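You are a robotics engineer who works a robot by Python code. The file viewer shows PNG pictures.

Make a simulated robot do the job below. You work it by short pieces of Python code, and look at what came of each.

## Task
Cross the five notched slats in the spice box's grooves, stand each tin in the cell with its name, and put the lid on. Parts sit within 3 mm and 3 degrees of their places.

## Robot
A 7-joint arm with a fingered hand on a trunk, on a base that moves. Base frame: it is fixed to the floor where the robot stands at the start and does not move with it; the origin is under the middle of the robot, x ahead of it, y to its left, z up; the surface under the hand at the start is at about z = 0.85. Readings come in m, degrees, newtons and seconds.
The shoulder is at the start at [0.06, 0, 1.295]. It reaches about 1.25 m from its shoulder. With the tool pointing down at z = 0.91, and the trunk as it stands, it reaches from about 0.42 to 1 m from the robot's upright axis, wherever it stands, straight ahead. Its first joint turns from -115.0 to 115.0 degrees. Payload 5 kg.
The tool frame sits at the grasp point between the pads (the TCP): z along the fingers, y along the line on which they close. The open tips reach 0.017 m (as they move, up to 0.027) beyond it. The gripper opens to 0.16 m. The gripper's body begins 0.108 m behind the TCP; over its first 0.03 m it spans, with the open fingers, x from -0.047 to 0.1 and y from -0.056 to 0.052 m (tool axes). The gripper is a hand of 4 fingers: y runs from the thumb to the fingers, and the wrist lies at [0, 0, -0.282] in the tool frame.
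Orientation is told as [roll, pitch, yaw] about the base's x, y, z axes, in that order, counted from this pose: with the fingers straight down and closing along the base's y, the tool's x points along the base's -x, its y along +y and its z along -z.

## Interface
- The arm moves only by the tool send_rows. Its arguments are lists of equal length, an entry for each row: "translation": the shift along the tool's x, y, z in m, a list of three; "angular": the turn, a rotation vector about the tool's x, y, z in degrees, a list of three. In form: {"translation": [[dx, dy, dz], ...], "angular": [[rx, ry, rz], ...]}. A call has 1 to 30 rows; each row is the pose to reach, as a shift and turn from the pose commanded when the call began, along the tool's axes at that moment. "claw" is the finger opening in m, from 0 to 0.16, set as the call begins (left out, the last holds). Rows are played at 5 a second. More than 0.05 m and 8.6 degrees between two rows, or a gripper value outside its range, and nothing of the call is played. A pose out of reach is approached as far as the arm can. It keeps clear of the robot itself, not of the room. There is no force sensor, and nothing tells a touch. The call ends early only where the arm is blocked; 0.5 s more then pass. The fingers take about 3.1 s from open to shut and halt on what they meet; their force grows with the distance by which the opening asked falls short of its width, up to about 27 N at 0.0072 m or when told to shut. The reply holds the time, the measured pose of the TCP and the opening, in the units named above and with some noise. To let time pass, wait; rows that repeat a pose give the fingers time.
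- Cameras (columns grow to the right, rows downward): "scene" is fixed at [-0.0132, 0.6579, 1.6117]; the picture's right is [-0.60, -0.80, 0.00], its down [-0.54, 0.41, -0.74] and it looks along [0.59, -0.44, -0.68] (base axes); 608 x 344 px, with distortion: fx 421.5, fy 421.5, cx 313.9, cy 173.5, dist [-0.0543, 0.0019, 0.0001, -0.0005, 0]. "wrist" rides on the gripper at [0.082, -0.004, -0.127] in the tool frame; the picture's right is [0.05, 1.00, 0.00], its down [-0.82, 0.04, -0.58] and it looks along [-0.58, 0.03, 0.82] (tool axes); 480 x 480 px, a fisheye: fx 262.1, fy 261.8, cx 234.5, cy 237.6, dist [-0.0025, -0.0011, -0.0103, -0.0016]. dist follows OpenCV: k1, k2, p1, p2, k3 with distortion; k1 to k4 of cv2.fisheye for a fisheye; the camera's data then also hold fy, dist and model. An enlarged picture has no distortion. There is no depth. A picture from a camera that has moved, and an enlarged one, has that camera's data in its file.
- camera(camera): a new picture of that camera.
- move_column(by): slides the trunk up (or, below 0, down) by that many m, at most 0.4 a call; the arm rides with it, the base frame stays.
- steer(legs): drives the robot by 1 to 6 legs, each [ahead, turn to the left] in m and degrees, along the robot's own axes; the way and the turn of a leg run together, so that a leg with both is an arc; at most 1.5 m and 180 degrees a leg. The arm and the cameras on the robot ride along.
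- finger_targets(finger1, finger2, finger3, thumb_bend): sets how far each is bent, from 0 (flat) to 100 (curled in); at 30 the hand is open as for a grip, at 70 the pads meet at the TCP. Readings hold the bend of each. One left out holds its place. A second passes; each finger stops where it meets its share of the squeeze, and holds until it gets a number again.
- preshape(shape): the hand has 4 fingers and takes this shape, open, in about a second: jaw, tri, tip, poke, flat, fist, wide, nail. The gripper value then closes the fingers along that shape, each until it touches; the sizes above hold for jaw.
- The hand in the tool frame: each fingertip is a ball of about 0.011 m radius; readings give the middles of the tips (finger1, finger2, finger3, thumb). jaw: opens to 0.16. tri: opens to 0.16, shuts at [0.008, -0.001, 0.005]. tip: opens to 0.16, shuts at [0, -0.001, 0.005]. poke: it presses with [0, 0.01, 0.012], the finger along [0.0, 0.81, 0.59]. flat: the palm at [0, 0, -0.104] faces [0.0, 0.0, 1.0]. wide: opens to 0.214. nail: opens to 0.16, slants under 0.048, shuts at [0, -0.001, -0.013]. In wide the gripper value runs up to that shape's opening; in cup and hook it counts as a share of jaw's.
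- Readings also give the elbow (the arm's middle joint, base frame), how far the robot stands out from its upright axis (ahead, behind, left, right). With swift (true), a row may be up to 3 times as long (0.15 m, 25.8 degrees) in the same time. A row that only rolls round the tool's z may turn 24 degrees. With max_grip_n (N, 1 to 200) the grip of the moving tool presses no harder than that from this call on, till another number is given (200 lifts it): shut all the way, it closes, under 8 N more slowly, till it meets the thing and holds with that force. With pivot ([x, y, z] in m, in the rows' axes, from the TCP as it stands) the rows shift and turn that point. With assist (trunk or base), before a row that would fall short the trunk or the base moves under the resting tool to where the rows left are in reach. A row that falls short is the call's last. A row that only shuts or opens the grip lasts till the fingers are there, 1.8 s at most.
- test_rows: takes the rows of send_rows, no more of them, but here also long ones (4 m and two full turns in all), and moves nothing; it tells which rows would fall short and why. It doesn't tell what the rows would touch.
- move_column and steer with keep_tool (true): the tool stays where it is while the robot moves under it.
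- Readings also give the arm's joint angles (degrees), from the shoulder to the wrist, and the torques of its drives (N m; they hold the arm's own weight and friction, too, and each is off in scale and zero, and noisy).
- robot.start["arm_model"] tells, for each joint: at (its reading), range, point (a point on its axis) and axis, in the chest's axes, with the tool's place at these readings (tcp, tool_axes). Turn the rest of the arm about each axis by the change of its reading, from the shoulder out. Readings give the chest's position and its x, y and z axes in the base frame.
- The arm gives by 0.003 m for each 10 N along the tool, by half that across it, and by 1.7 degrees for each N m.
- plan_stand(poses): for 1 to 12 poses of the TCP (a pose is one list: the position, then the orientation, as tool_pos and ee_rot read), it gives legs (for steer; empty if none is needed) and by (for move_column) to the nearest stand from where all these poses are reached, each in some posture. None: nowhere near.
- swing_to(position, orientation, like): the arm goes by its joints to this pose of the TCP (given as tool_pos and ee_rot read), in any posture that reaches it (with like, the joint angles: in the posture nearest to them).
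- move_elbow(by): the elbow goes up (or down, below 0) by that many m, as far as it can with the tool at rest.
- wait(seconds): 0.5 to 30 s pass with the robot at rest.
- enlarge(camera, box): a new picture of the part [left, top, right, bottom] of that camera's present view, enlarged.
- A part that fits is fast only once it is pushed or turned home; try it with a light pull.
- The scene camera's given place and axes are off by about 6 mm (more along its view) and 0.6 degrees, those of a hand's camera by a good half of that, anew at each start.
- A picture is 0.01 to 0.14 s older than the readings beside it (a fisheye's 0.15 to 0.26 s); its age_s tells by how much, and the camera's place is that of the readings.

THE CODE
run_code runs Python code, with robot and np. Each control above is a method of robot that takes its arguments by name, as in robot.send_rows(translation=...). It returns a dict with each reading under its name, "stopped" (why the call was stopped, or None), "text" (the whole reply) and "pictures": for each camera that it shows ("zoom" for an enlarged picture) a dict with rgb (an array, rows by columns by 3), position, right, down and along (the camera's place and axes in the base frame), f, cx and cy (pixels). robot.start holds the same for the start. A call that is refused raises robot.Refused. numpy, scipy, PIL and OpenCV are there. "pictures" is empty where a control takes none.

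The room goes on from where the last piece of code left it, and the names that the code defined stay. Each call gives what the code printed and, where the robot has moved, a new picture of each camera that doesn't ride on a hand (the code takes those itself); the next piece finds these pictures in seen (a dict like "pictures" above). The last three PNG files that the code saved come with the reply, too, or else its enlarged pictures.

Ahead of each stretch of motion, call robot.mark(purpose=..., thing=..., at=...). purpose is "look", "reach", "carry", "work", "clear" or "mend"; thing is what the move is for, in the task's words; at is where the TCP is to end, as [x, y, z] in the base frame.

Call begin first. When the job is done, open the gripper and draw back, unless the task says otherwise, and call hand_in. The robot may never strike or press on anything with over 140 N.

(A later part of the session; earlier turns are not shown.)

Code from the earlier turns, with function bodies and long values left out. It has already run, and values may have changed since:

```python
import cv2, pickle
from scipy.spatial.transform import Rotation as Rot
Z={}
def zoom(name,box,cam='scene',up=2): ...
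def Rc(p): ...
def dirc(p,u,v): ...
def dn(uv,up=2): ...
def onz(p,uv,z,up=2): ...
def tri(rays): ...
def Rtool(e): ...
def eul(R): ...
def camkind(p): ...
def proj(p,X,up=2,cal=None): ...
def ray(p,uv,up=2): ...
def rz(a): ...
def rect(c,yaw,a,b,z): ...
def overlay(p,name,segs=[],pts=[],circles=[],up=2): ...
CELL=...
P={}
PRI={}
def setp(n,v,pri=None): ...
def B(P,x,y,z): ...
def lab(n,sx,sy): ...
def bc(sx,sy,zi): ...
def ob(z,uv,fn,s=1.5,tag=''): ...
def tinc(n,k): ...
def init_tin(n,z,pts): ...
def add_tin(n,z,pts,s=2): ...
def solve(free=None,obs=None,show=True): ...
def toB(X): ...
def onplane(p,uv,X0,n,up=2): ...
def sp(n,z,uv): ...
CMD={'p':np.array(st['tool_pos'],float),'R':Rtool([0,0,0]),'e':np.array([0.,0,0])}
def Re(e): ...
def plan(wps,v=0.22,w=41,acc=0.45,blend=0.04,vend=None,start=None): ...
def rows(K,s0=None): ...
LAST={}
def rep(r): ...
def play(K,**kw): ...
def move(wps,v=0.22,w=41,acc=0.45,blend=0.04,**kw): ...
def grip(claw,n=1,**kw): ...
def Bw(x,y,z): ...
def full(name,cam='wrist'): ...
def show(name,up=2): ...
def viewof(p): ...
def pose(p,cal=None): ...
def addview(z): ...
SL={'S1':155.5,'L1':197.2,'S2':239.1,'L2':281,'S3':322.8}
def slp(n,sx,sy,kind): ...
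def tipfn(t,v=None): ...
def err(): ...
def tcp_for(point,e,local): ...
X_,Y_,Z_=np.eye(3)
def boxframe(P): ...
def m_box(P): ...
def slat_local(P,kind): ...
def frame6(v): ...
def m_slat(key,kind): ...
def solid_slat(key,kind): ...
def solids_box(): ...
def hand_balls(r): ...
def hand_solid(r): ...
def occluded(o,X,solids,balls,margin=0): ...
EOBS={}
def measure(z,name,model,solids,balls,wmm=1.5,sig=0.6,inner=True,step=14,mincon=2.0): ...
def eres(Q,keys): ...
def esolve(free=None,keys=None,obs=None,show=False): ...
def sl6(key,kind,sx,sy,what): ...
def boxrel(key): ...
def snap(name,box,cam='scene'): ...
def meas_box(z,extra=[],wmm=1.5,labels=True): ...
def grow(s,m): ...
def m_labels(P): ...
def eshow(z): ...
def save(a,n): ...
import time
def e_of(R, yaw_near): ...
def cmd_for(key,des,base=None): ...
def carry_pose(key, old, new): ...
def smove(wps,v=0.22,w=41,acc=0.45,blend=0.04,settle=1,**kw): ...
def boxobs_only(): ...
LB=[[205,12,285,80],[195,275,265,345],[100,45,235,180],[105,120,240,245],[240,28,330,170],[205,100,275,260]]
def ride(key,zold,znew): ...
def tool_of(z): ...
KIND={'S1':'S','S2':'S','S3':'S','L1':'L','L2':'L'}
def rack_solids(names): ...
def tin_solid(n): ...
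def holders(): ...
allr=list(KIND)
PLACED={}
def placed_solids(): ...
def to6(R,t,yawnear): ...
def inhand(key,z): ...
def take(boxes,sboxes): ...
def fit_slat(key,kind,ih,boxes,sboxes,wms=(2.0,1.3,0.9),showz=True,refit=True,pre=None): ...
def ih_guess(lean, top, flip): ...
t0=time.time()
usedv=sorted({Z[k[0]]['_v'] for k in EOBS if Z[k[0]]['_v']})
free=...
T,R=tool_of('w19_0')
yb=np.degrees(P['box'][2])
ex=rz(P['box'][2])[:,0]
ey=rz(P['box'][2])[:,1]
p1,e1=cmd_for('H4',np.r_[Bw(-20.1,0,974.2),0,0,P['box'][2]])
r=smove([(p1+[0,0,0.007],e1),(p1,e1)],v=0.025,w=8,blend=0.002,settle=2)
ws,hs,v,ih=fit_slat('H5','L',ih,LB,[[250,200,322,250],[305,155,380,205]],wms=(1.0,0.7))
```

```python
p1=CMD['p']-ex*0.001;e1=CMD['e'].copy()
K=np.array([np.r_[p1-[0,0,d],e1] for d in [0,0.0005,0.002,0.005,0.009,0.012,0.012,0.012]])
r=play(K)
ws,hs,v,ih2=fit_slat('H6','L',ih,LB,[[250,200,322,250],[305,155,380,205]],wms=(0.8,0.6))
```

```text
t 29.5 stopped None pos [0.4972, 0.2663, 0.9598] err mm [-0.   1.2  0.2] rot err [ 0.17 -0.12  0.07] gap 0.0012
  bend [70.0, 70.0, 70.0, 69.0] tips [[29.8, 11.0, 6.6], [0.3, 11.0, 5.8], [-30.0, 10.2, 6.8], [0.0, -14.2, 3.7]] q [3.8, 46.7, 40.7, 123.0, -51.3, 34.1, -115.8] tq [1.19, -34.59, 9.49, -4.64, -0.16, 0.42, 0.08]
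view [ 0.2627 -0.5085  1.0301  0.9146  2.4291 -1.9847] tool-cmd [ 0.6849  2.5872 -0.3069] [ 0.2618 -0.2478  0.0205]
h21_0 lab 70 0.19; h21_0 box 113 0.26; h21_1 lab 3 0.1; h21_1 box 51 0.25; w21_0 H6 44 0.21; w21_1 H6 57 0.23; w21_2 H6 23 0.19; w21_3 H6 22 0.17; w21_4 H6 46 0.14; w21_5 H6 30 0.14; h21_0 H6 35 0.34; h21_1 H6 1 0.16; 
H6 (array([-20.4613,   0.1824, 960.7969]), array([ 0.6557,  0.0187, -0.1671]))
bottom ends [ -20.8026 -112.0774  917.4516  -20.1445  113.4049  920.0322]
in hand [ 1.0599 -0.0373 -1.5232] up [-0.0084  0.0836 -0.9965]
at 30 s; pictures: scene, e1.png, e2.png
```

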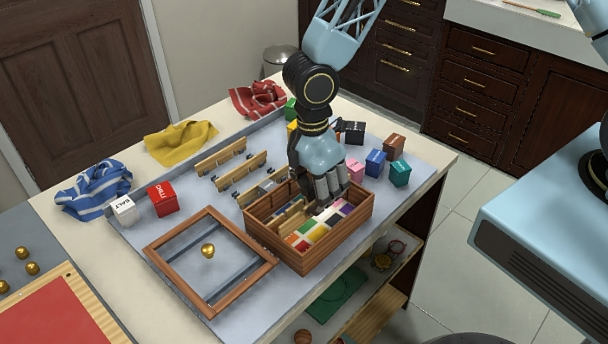

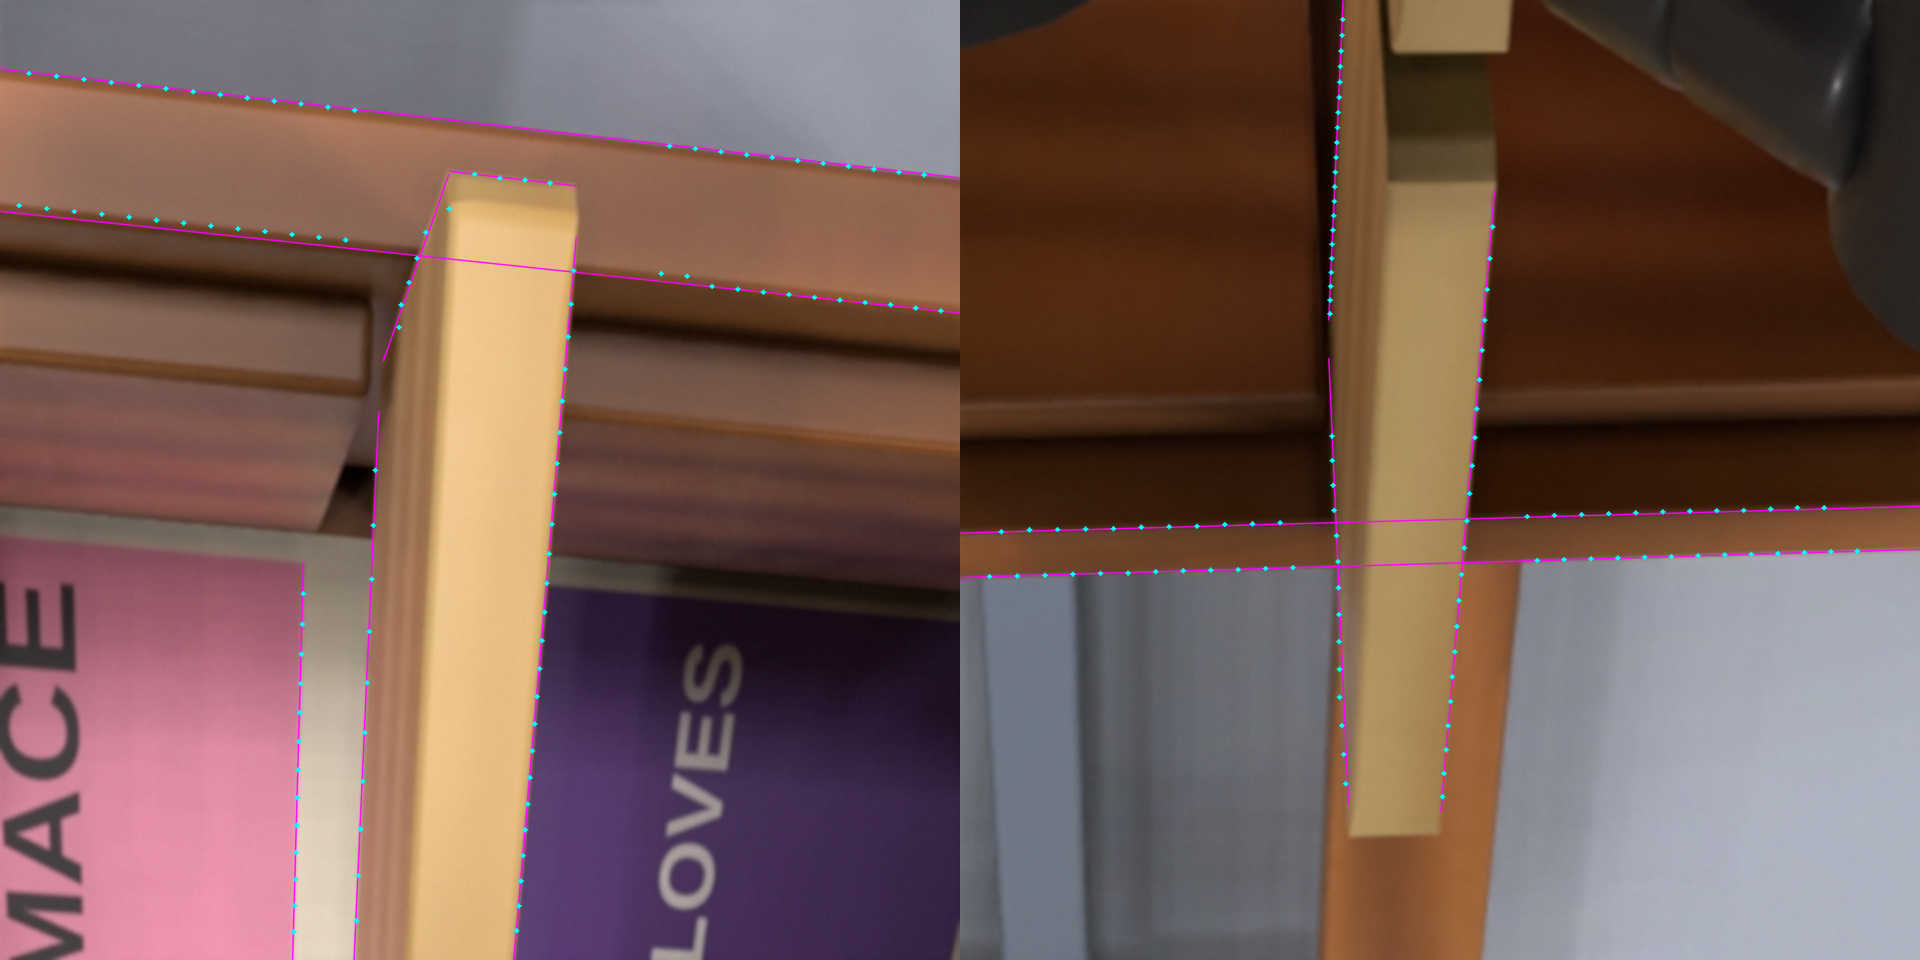

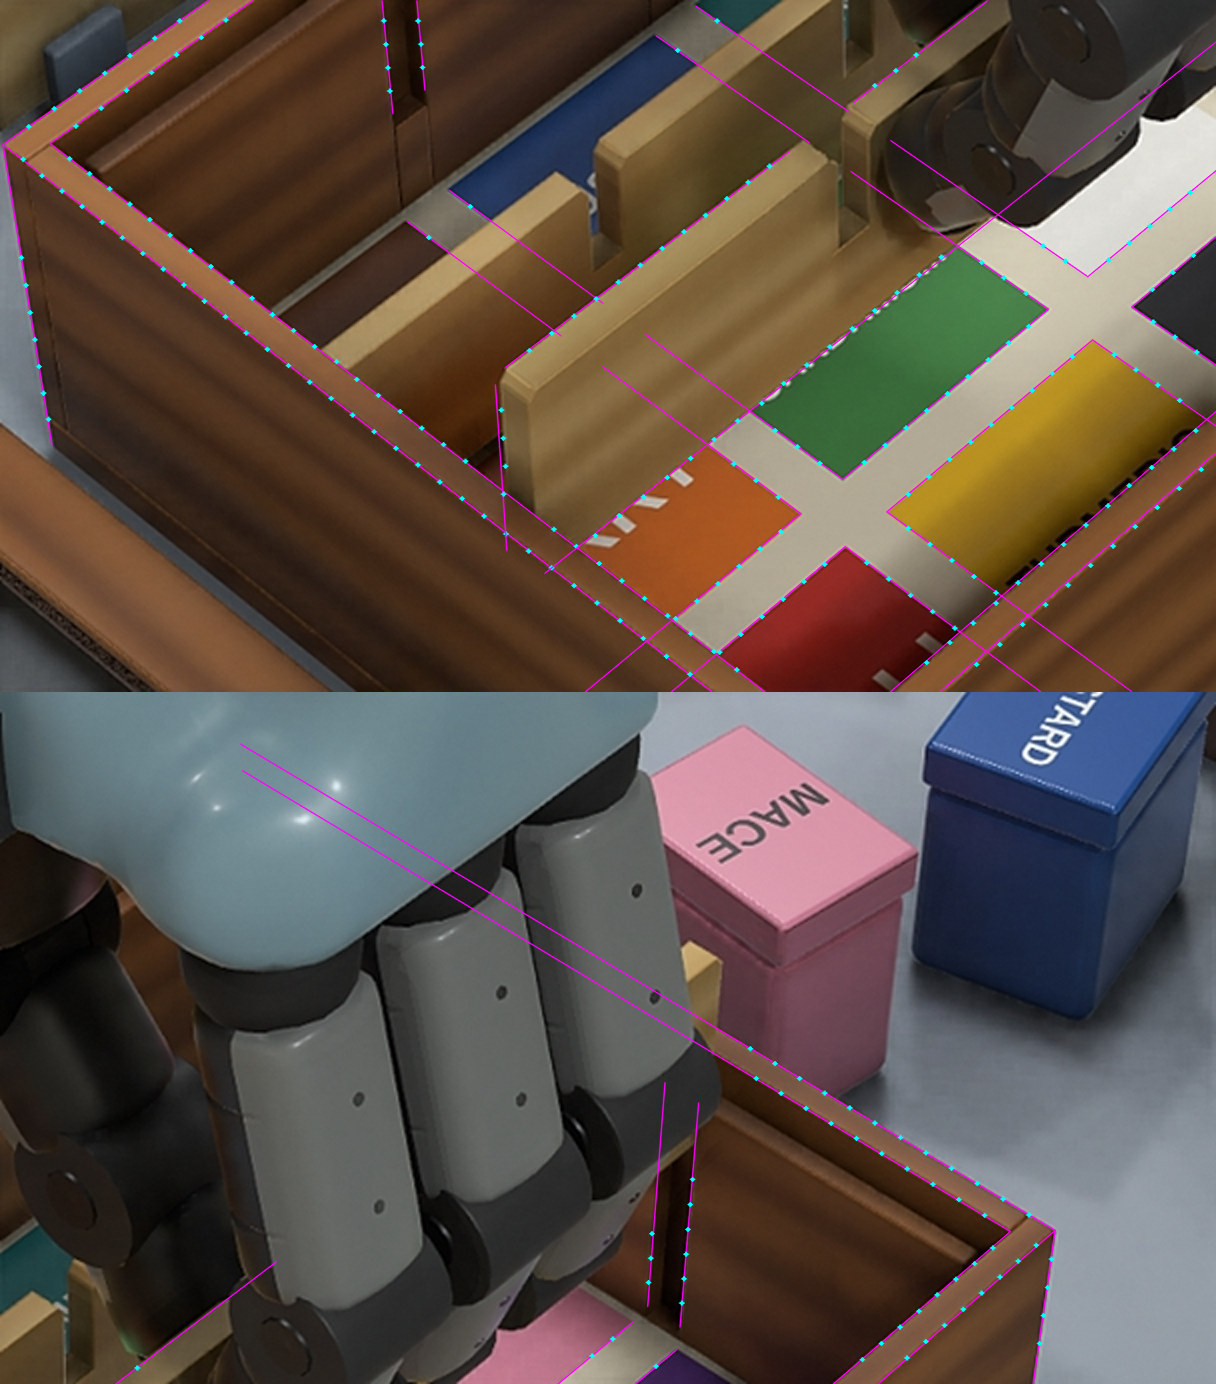

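```python
for k in [k for k in EOBS if k[0] in ws+hs]: EOBS.pop(k)
p1=CMD['p']-[0,0,0.0475]-ey*0.0003;e1=CMD['e'].copy()
r=smove([(p1,e1)],v=0.045,acc=0.2,settle=0)
snap('w22a',[180,10,320,150],'wrist');snap('h22',[238,155,380,240])
robot.mark(purpose='clear',thing='second long notched slat',at=list(map(float,CMD['p']+[0,0,0.06])))
r=grip(0.012,1)
e=np.array([-4,0,yb+90.])
# S2 turns by -90: rack y becomes box x; the grip is 7 mm off centre so that the tips straddle the long slats
des=tcp_for(Bw(239.2,-7,904.9-5.5),e,[0,-0.0003,0.005])
robot.mark(purpose='reach',thing='short notched slat',at=list(map(float,des)))
p0=CMD['p'].copy()
r=smove([([p0[0],p0[1],0.985],CMD['e']),([des[0],des[1],0.985],e),(des+[0,0,0.028],e)],v=0.2,blend=[(0.03,0.05),(0.06,0.04)],settle=2)
snap('w23a',[150,110,330,290],'wrist');snap('h23',[238,155,380,240])
save(np.hstack([cv2.resize(Z[z]['rgb'],None,fx=1.5,fy=1.5) for z in ['w22a','w23a']]),'e1');show('h23')
```

```text
t 31.2 stopped None pos [0.4987, 0.2664, 0.9118] err mm [ 1.4  1.6 -0.3] rot err [ 0.17 -0.12  0.07] gap 0.0012
  bend [70.0, 70.0, 70.0, 69.0] tips [[29.8, 11.0, 6.6], [0.3, 11.0, 5.8], [-30.0, 10.2, 6.8], [0.0, -14.2, 3.7]] q [0.1, 50.8, 35.7, 121.9, -55.9, 30.3, -112.4] tq [0.1, -36.42, 8.42, -4.2, -0.22, 0.36, -0.02]
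t 32.6 stopped None pos [0.4987, 0.2662, 0.9122] err mm [1.4 1.4 0.1] rot err [ 0.17 -0.12  0.07] gap 0.0114
  bend [67.0, 67.0, 67.0, 67.0] tips [[30.0, 15.3, 7.0], [-0.4, 16.2, 7.2], [-29.8, 17.1, 5.9], [-0.2, -19.3, 4.2]] q [0.1, 50.7, 35.7, 121.9, -55.9, 30.3, -112.3] tq [0.48, -34.8, 9.52, -4.72, -0.04, 0.45, -0.16]
t 35.5 stopped None pos [0.7552, 0.3063, 0.9318] err mm [ 0.1  0.4 -0.6] rot err [ 0.1  -0.28 -0.24] gap 0.0111
  bend [67.0, 67.0, 67.0, 67.0] tips [[30.0, 15.3, 7.0], [-0.4, 16.2, 7.2], [-29.8, 17.1, 5.9], [-0.2, -19.3, 4.2]] q [1.3, 65.2, 41.2, 81.9, -45.9, 54.6, -137.8] tq [0.91, -47.42, 11.42, -8.14, -0.2, 0.52, 0.0]
at 36 s; pictures: scene, e1.png, h23.png
```

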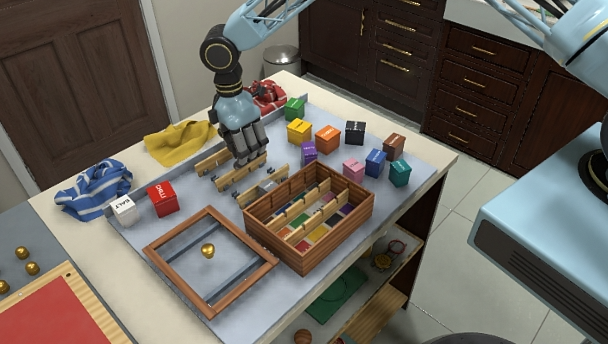

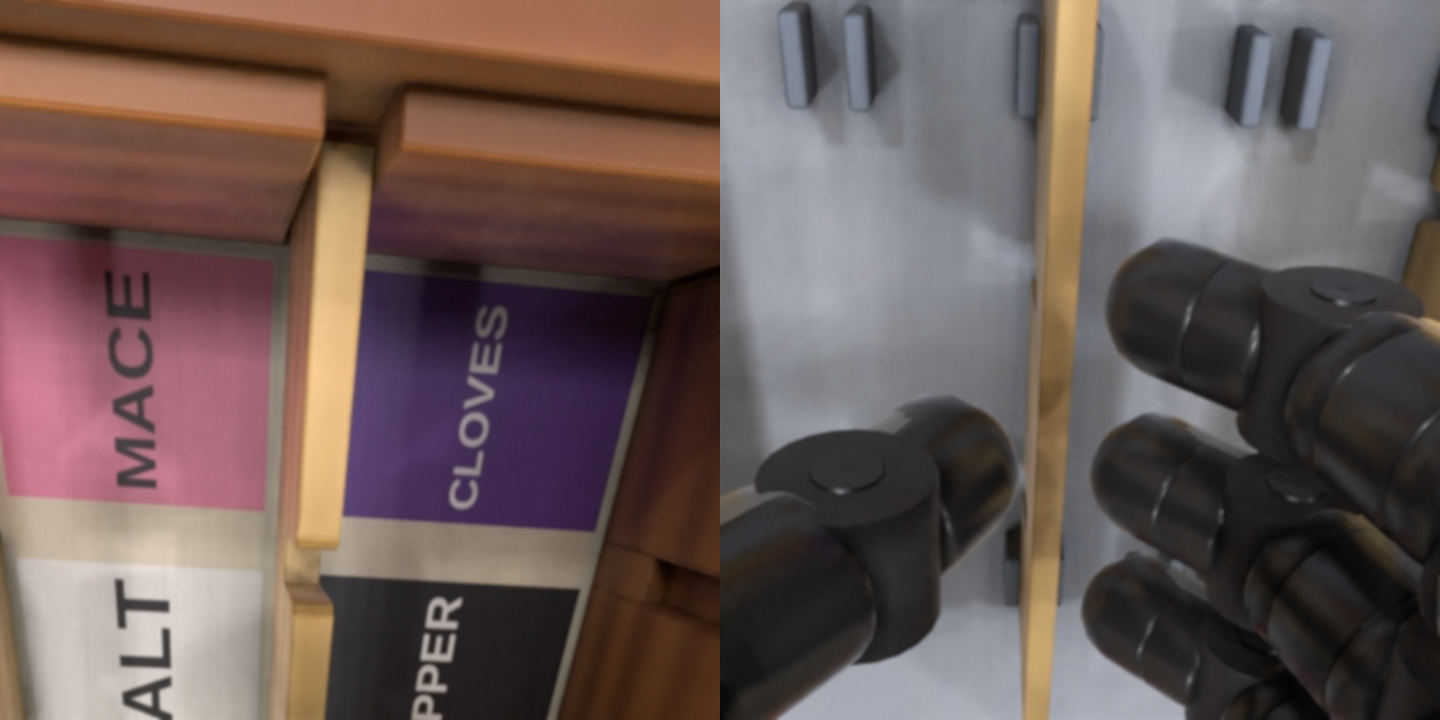

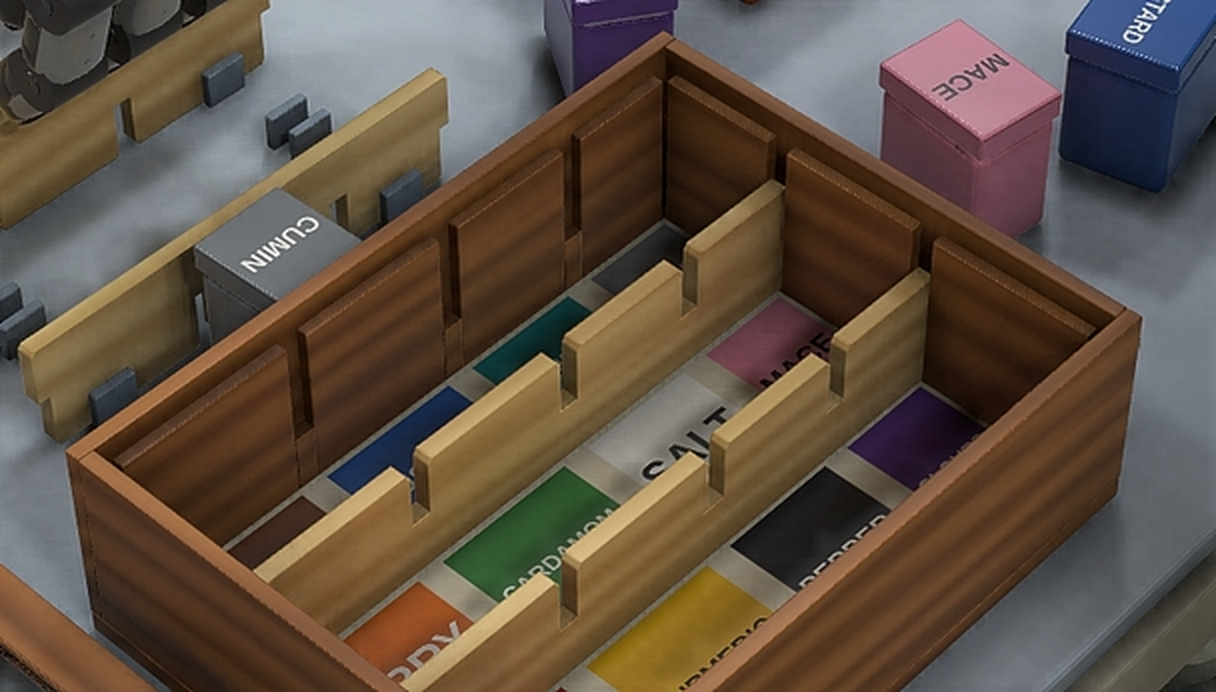

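```python
P['PL2']=np.r_[Bw(-20.1,0,913.1),0,0,P['box'][2]];PLACED['PL2']='L'
def rack_view(n,names,first=None):
    ws,hs,v=take([[150,110,330,290],[170,15,310,155],[170,240,300,350],[60,60,200,260],[290,40,420,200]],[])
    for wm in [2.5,1.4,0.9]:
        for z in ws:
            for m in names: measure(z,'R'+m,m_slat('R'+m,KIND[m]),rack_solids(names)+solids_box()+[grow(tin_solid('CUMIN'),0.002)]+holders(),hand_balls(LAST),wm,inner=False)
        esolve([v],[k for k in EOBS if k[0] in ws],[])
    T,R=tool_of(ws[0]);Rs,ts=frame6(P['R'+n]);print('view',P[v]*1000,'tool-cmd',(T-CMD['p'])*1000,Rot.from_matrix(CMD['R'].T@R).as_rotvec(degrees=True))
    save(np.hstack([eshow(ws[0]),eshow(ws[1])]),'e1')
    for k in [k for k in EOBS if k[0] in ws]: EOBS.pop(k)
    return T,R
T,R=rack_view('S2',['S1','S2','S3'])
print((des+[0,0,0.028]-T)*1000,boxrel('RS2'))
```

```text
view [ 0.043  -0.6469  0.1509 -2.6928 -5.837  -0.5587] tool-cmd [ 1.0831  1.398  -0.3786] [ 0.4607 -0.1146 -0.0534]
[-1.0831 -1.398   0.3786] (array([239.2664,   0.0404, 904.7867]), array([-0.0663, -0.3495, -0.0446]))
at 36 s; pictures: e1.png
```

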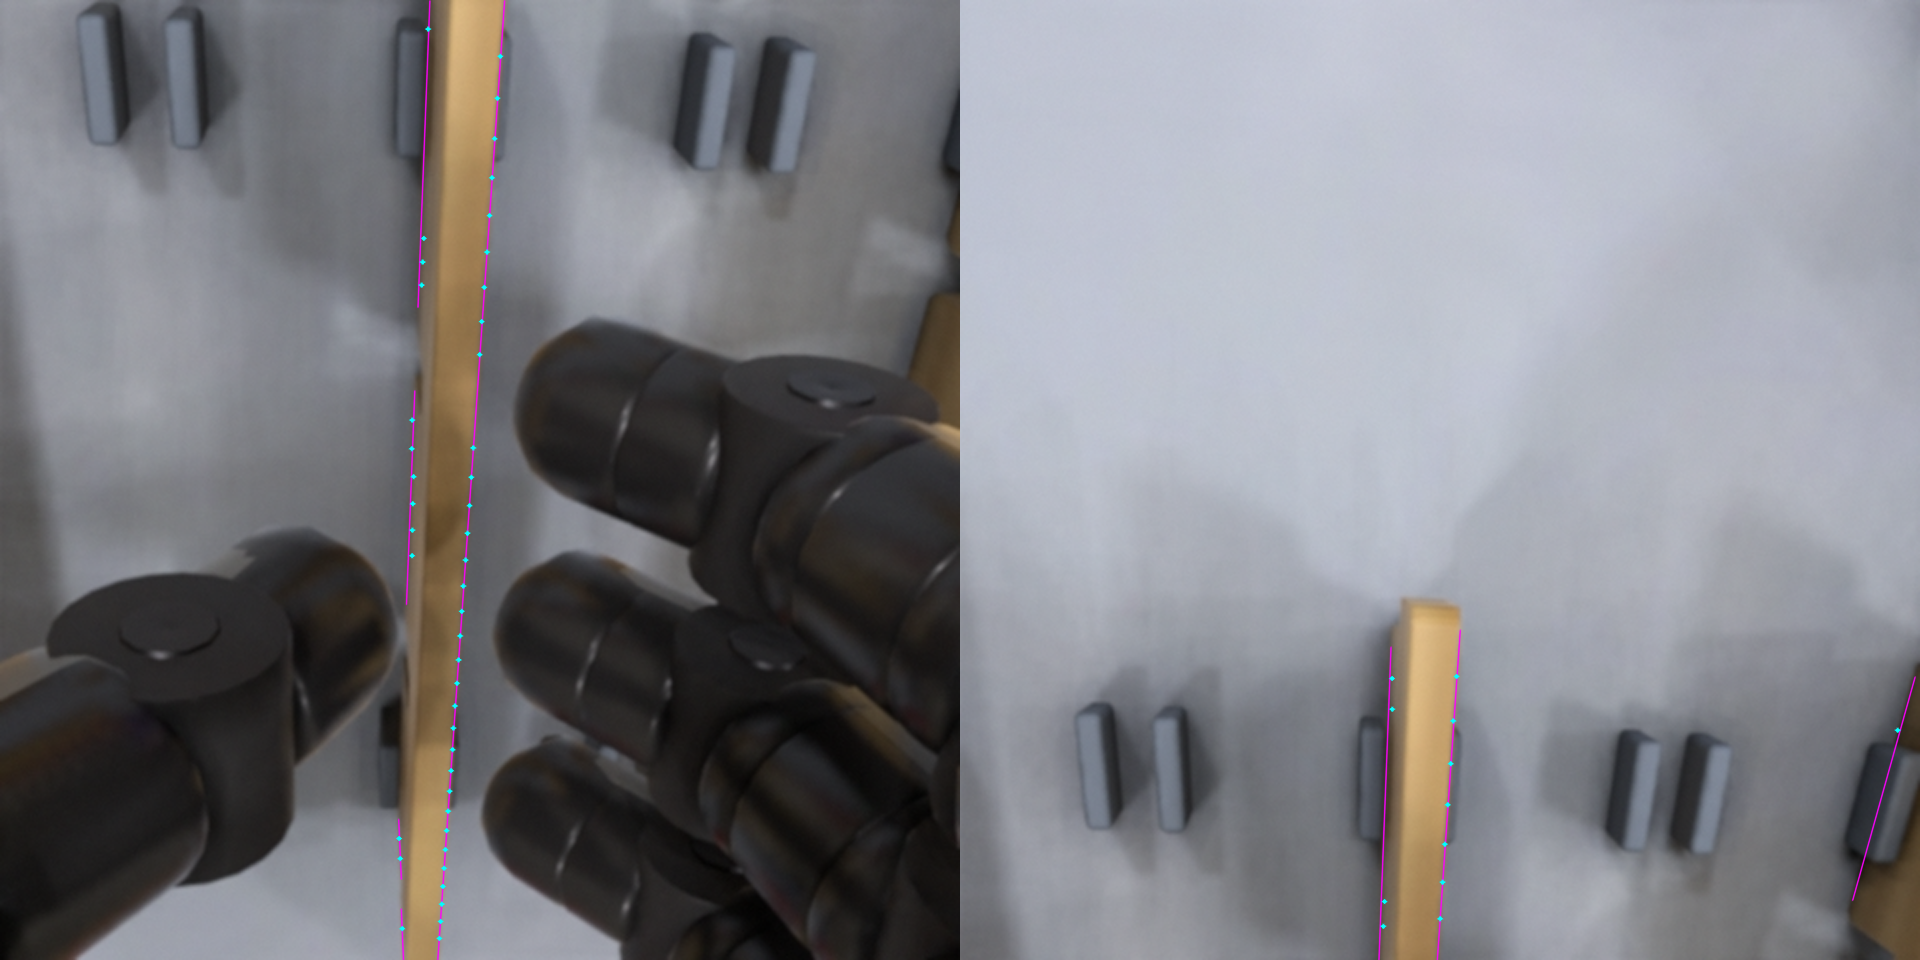

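```python
OFF=np.array([0.001,0.0014,-0.0005])
p1=des-(T-CMD['p']);e=CMD['e'].copy()
r=smove([(p1+[0,0,0.015],e),(p1,e)],v=0.06,blend=0.008,settle=0)
r=grip(0.0,1,max_grip_n=15)
snap('w24',[150,130,330,310],'wrist');show('w24')
```

```text
t 36.8 stopped None pos [0.7539, 0.3058, 0.9032] err mm [-0.1  1.3 -1.6] rot err [-0.   -0.2  -0.03] gap 0.0111
  bend [67.0, 67.0, 67.0, 67.0] tips [[30.0, 15.3, 7.0], [-0.4, 16.2, 7.2], [-29.8, 17.1, 5.9], [-0.2, -19.3, 4.2]] q [1.2, 67.4, 40.8, 81.5, -47.6, 53.3, -137.1] tq [1.18, -47.64, 12.25, -8.03, -0.19, 0.43, 0.03]
t 38.0 stopped None pos [0.754, 0.3059, 0.9035] err mm [-0.   1.4 -1.3] rot err [-0.   -0.2  -0.03] gap 0.002
  bend [70.0, 70.0, 70.0, 69.0] tips [[29.7, 11.2, 5.5], [-0.3, 10.2, 5.6], [-29.9, 10.9, 6.3], [0.0, -13.3, 3.8]] q [1.2, 67.4, 40.8, 81.5, -47.6, 53.3, -137.1] tq [0.63, -47.01, 12.19, -8.93, -0.02, 0.58, 0.05]
at 38 s; pictures: scene, w24.png
```

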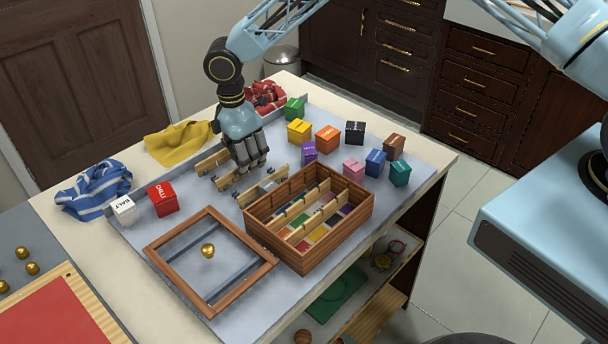

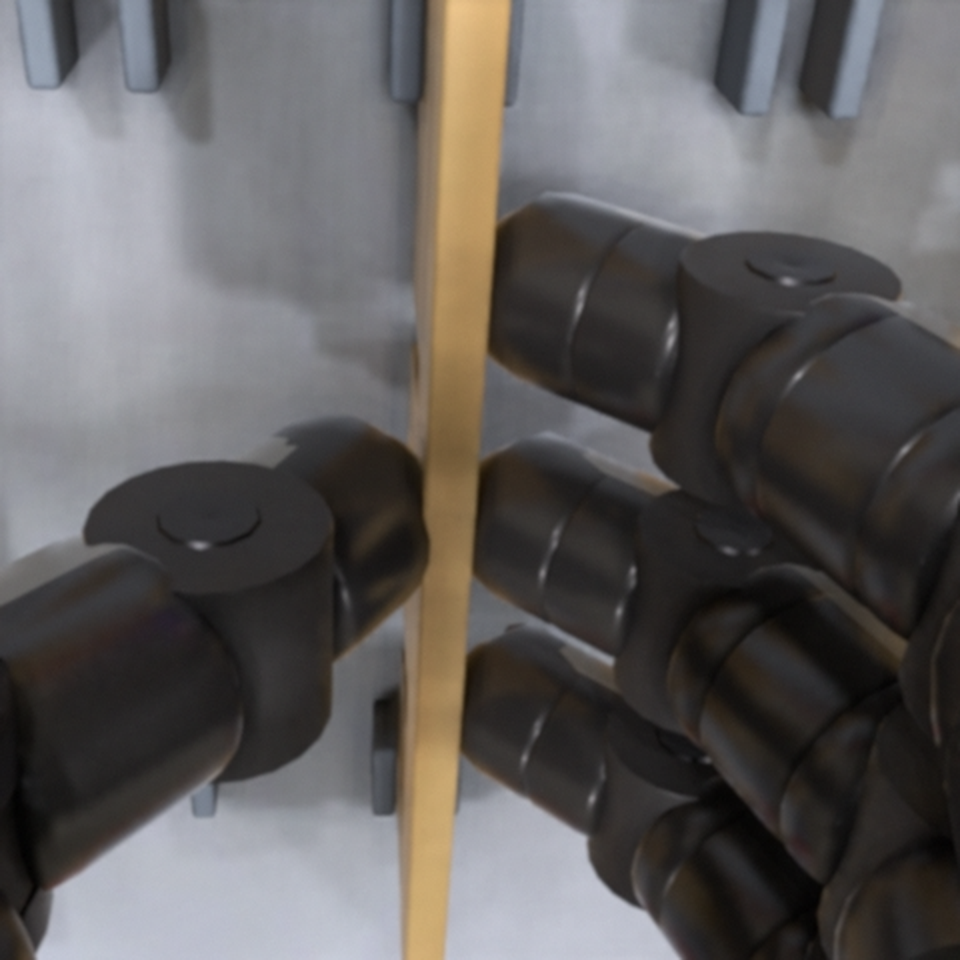

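```python
def carry_short(gy,ihg,lean=-5):
    p0=CMD['p'].copy(); e0=CMD['e'].copy(); e=np.array([lean,0,yb])
    hov=tcp_for(Bw(0,gy,976),e,ihg[1])-OFF
    robot.mark(purpose='carry',thing='short notched slat',at=[float(hov[0]),float(hov[1]),0.924])
    return smove([([p0[0],p0[1],0.998],e0),([hov[0],hov[1],0.998],e),(hov,e)],v=0.2,w=42,acc=0.35,blend=[(0.035,0.04),(0.012,0.012)],settle=2)
ihg=ih_guess(5,[-7,0,-1.5],1)
r=carry_short(-68,ihg)
full('W25');show('W25')
SB=[[200,40,290,130],[195,245,270,320],[100,45,235,200],[250,40,400,190],[205,100,275,260],[130,250,330,330]]
ws,hs,v,ih=fit_slat('H7','S',ihg,SB,[[285,150,345,200],[320,175,380,225]])
```

```text
t 42.1 stopped None pos [0.5226, 0.203, 0.974] err mm [-0.1  2.3 -1. ] rot err [ 0.2   0.11 -0.11] gap 0.0023
  bend [70.0, 70.0, 70.0, 69.0] tips [[29.7, 11.2, 5.5], [-0.3, 10.2, 5.6], [-30.3, 11.4, 5.0], [0.0, -13.3, 3.8]] q [-2.7, 36.6, 21.2, 127.6, -25.0, 18.6, -56.6] tq [1.5, -32.56, 5.39, -5.99, -0.08, 0.3, -0.15]
view [-0.9725 -0.1406  0.0747  0.8837  2.6495 -1.3192] tool-cmd [ 0.8393  2.5492 -1.1531] [0.138  0.0241 0.0196]
h23_0 lab 7 0.21; h23_0 box 71 0.15; h23_1 lab 50 0.18; h23_1 box 86 0.35; w23_0 H7 15 0.27; w23_1 H7 53 0.14; w23_2 H7 20 0.18; w23_3 H7 7 0.21; w23_4 H7 28 0.15; w23_5 H7 25 0.42; h23_0 H7 19 0.44; h23_1 H7 23 0.19; 
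H7 (array([  0.6828, -66.5458, 977.376 ]), array([ -0.1649,   0.6482, -89.8136]))
bottom ends [-84.1239 -66.3473 935.5648  85.2444 -65.7934 935.0774]
in hand [-7.6342  0.4647 -3.5   ] up [-0.0025  0.0735 -0.9973]
at 42 s; pictures: scene, W25.png, e1.png, e2.png
```

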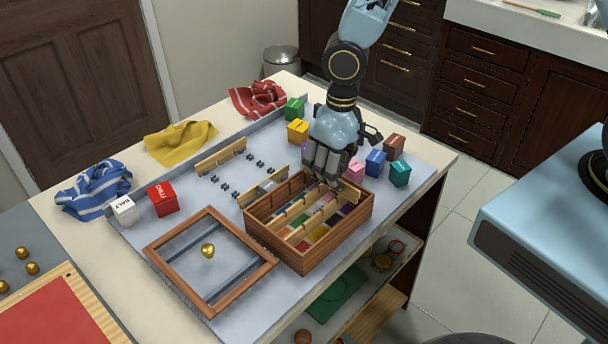

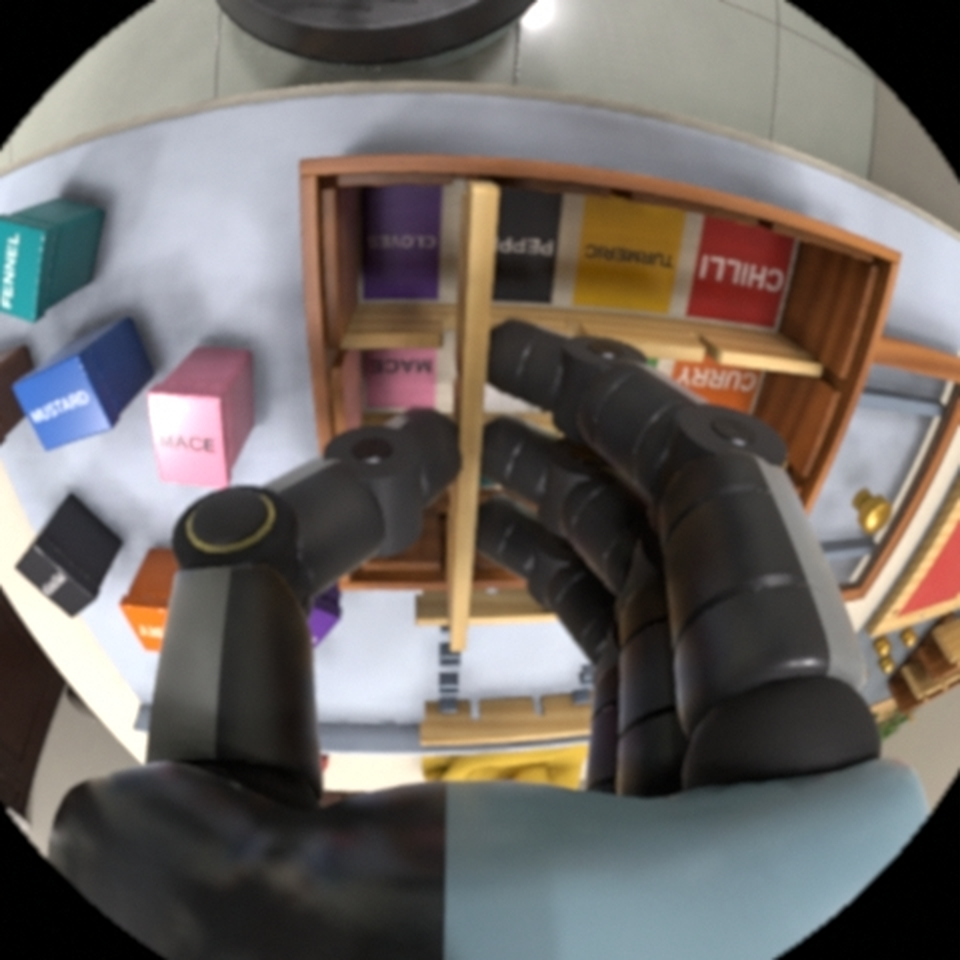

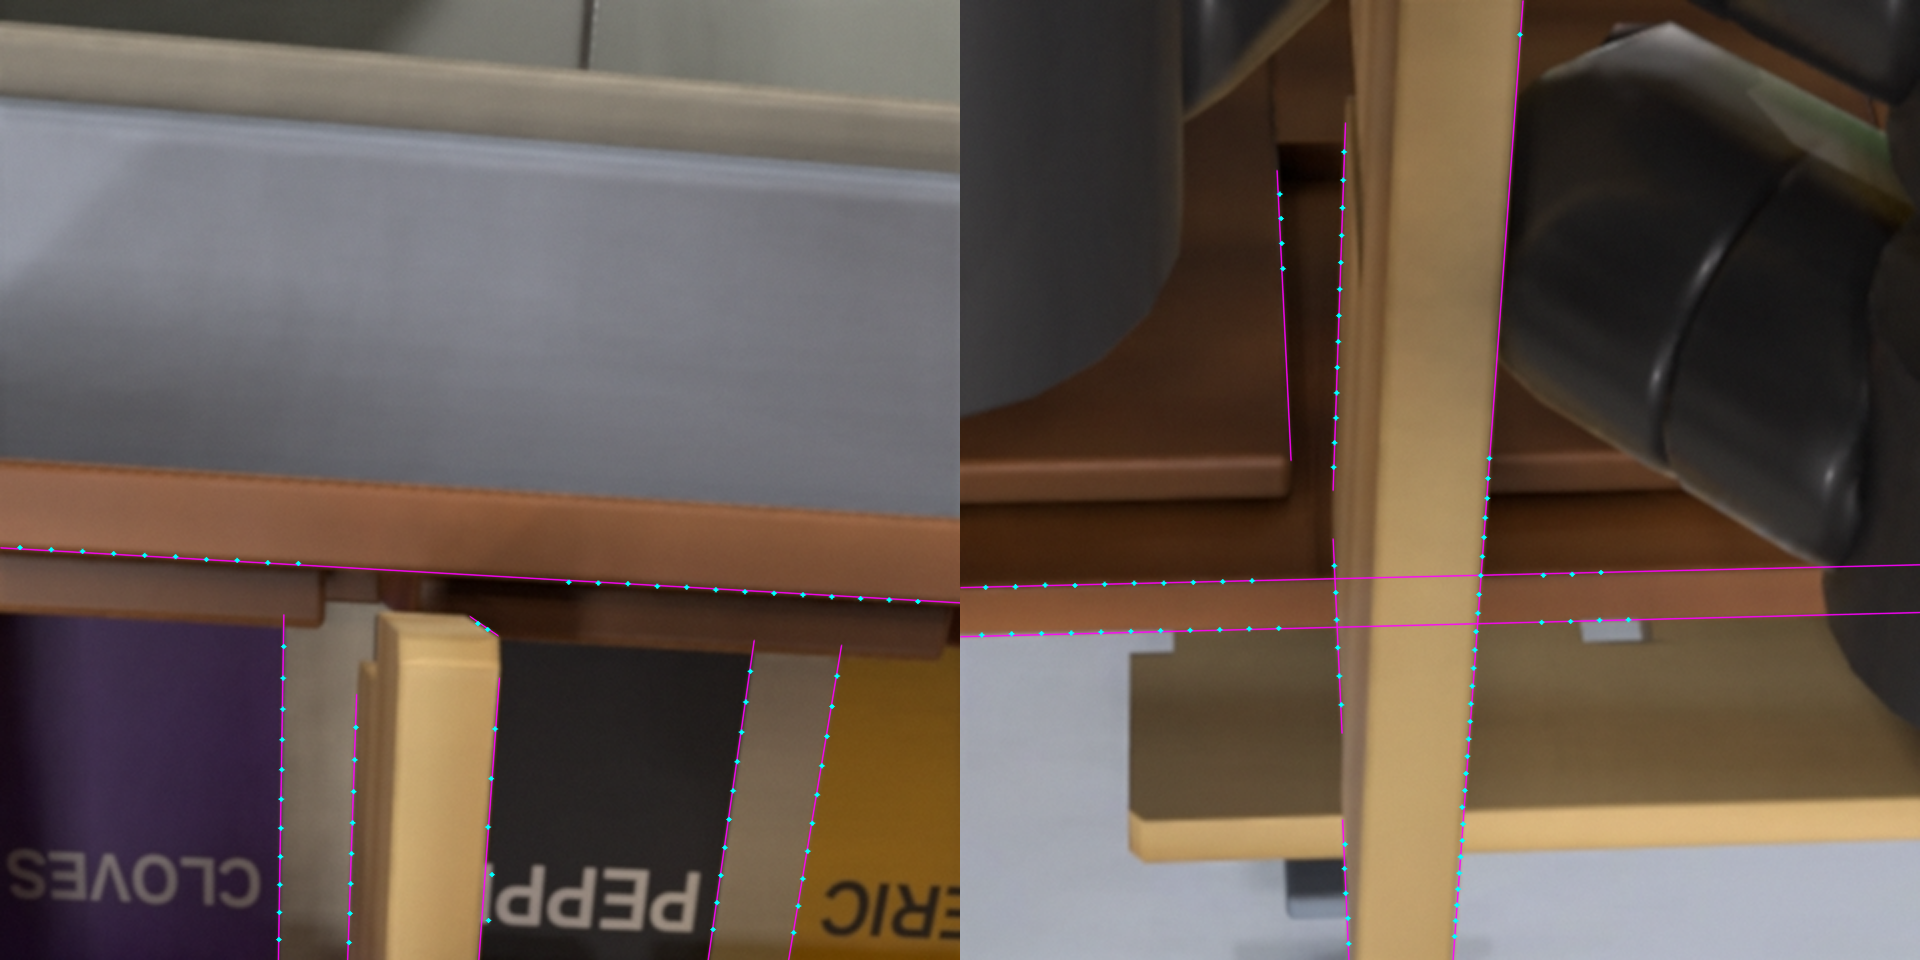

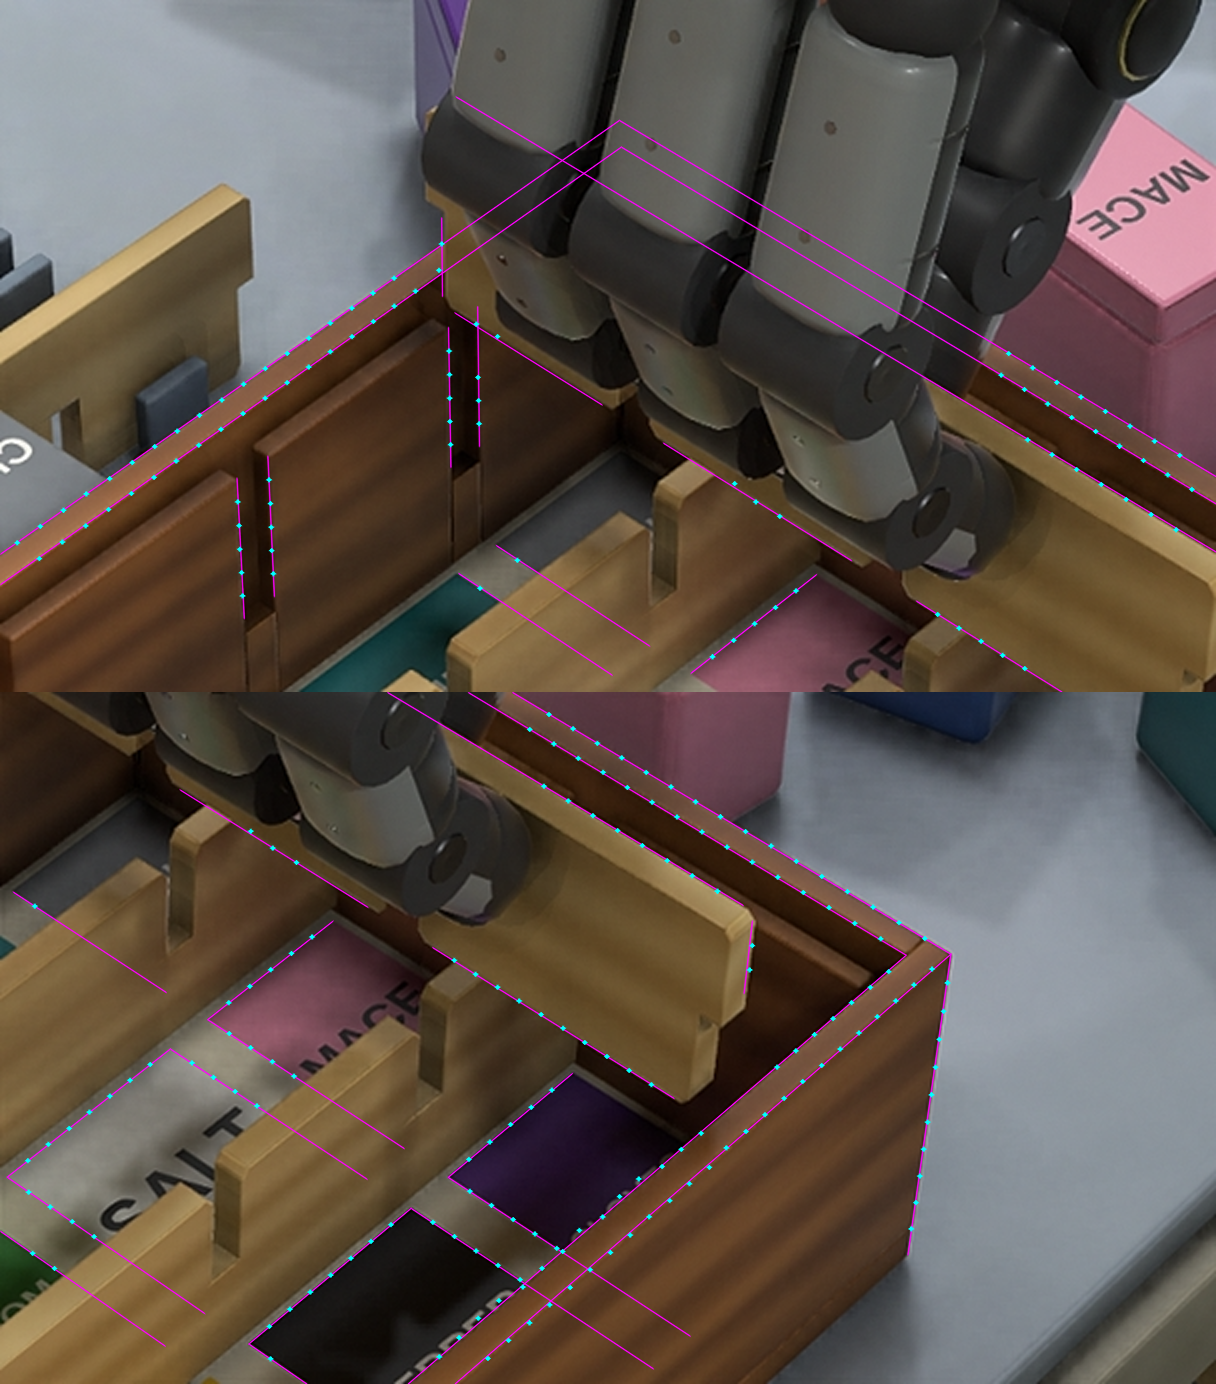

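```python
setp('nw',[0.0074],[0.0005])
def m_notch(key):
    def f(P):
        R,t=frame6(P[key]);E,N=slat_local(P,'L');E=list(E);N=list(N);th=P['sd'][1]
        for y in P['gy']:
            for s in(-1,1):
                for s2 in(-1,1):
                    E.append([[s*th/2,y+s2*P['nw'][0]/2,-0.002],[s*th/2,y+s2*P['nw'][0]/2,-0.019]]);N.append([s*X_,-s2*Y_])
        return np.array(E)@R.T+t,np.array(N)@R.T
    return f
snap('h26a',[255,185,345,240]);snap('h26b',[275,205,365,260])
for k in ['PL1','PL2']: PRI[k]=(P[k].copy(),np.array([.001,.001,.001,.003,.02,.005]))
zs=['h23','h26a','h26b']+hs
for wm in [1.5,0.9]:
    for z in zs:
        for k in ['PL1','PL2']:
            measure(z,k,m_notch(k),solids_box()+[solid_slat('PL2' if k=='PL1' else 'PL1','L')]+([] if z=='h23' else [grow(solid_slat('H7','S'),0.001)]),hand_balls(Z[z]['rd']),wm,inner=True,step=8)
    esolve(['PL1','PL2','nw'],[k for k in EOBS if k[1] in('PL1','PL2')],[])
print(boxrel('PL1'),boxrel('PL2'),P['nw'])
save(np.vstack([eshow('h23'),eshow('h26b')]),'e2')
```

```text
(array([ 35.9875,   0.2078, 913.2102]), array([-0.1236, -0.2115, -0.0892])) (array([-20.8059,  -0.1709, 913.4364]), array([-0.1099, -0.233 , -0.1268])) [0.0068]
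at 42 s; pictures: e2.png
```

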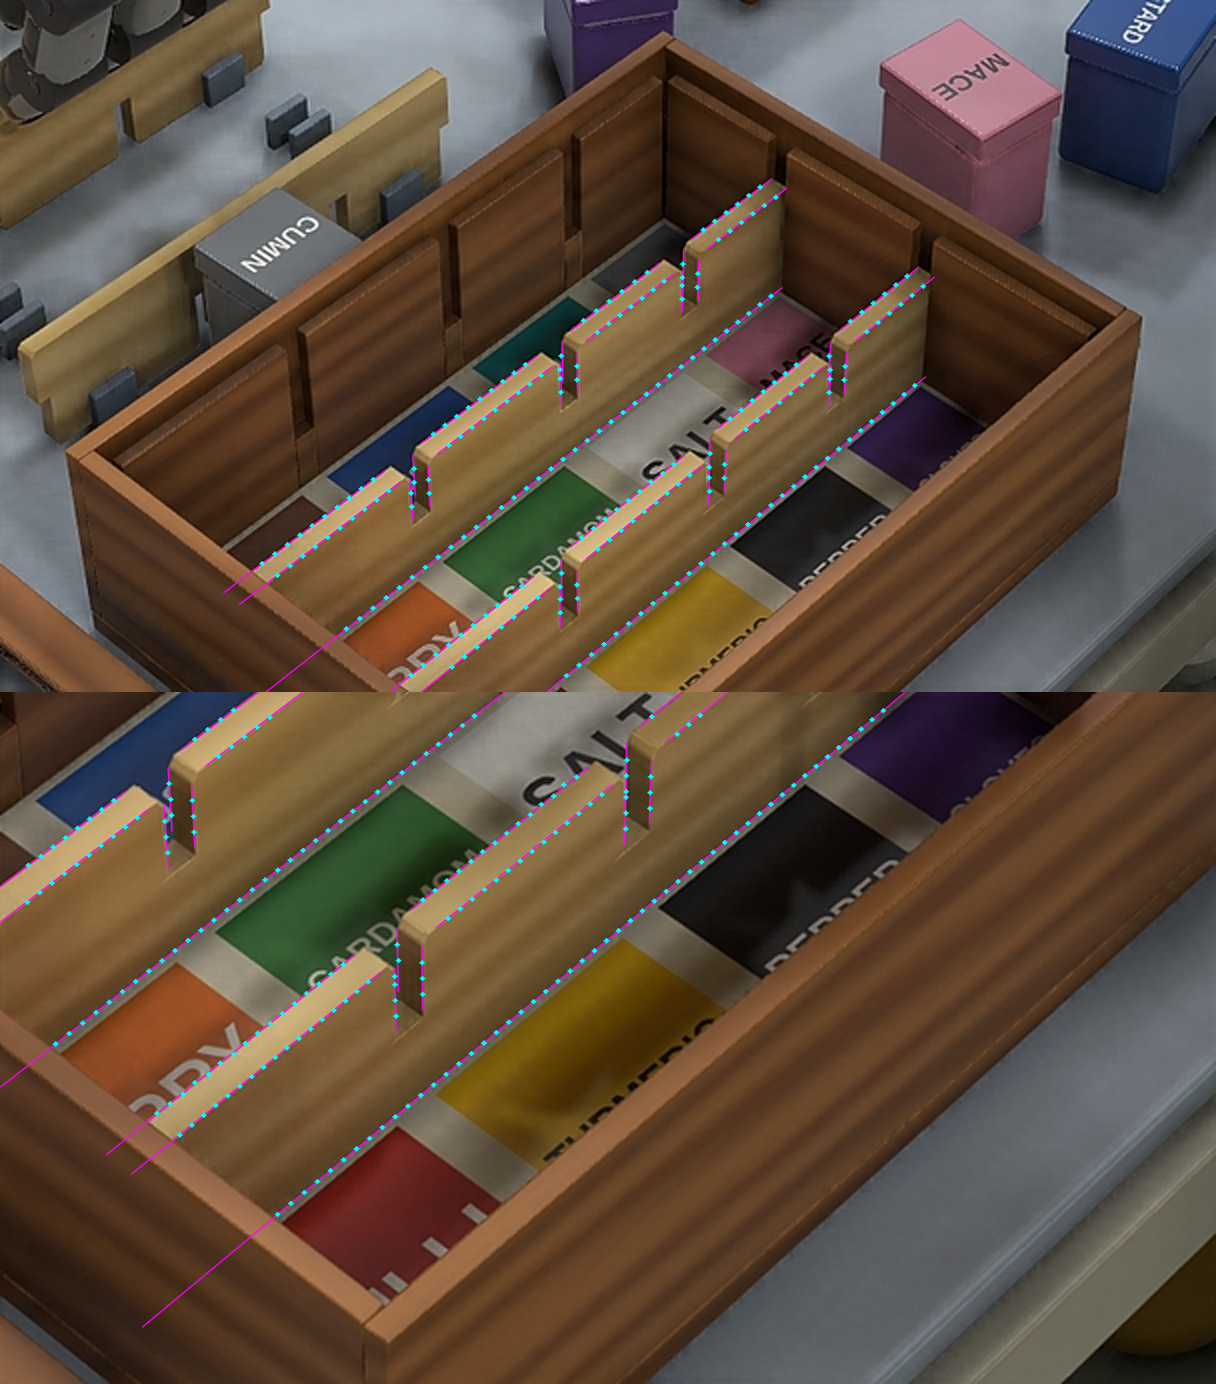

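```python
for k in [k for k in EOBS if k[1] in('PL1','PL2')]: EOBS.pop(k)
p1,e1=cmd_for('H7',np.r_[Bw(-0.1,-67.95,957.8),0,0,P['box'][2]-np.pi/2]);print(p1,e1)
r=smove([(p1+[0,0,0.018],e1),(p1,e1)],v=0.025,w=8,blend=0.002,settle=2)
SB=[[200,60,290,150],[195,270,270,345],[100,45,235,200],[250,40,400,190],[205,100,275,260],[130,250,330,330]]
ws,hs,v,ih=fit_slat('H8','S',ih,SB,[[285,150,345,200],[320,175,380,225]],wms=(1.0,0.7))
```

```text
[0.5221 0.1992 0.9554] [-4.3523 -0.1672 10.1014]
t 43.5 stopped None pos [0.5225, 0.1988, 0.9553] err mm [ 0.4 -0.4 -0.1] rot err [ 0.05 -0.06  0.29] gap 0.0023
  bend [70.0, 70.0, 70.0, 69.0] tips [[29.7, 11.2, 5.5], [-0.3, 10.2, 5.6], [-30.3, 11.4, 5.0], [0.0, -13.3, 3.8]] q [-5.1, 38.3, 18.3, 127.8, -26.3, 15.9, -54.9] tq [1.17, -33.43, 4.07, -4.6, -0.32, 0.44, 0.0]
view [-0.3647 -0.6318 -1.3213  0.6477  1.637  -1.1839] tool-cmd [ 0.6862  1.672  -0.818 ] [-0.0124 -0.0962  0.3563]
h24_0 lab 5 0.2; h24_0 box 68 0.15; h24_1 lab 45 0.17; h24_1 box 86 0.33; w24_0 H8 27 0.13; w24_1 H8 50 0.19; w24_2 H8 19 0.14; w24_3 H8 7 0.19; w24_4 H8 27 0.12; w24_5 H8 21 0.22; h24_0 H8 14 0.17; h24_1 H8 24 0.25; 
H8 (array([ -0.4035, -68.7684, 957.3427]), array([  0.407 ,   0.1488, -90.3788]))
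bottom ends [-84.785  -68.1005 914.6846  84.5769 -69.2218 915.8878]
in hand [-7.6499  0.4568 -2.6698] up [ 0.003   0.0735 -0.9973]
at 44 s; pictures: scene, e1.png, e2.png
```

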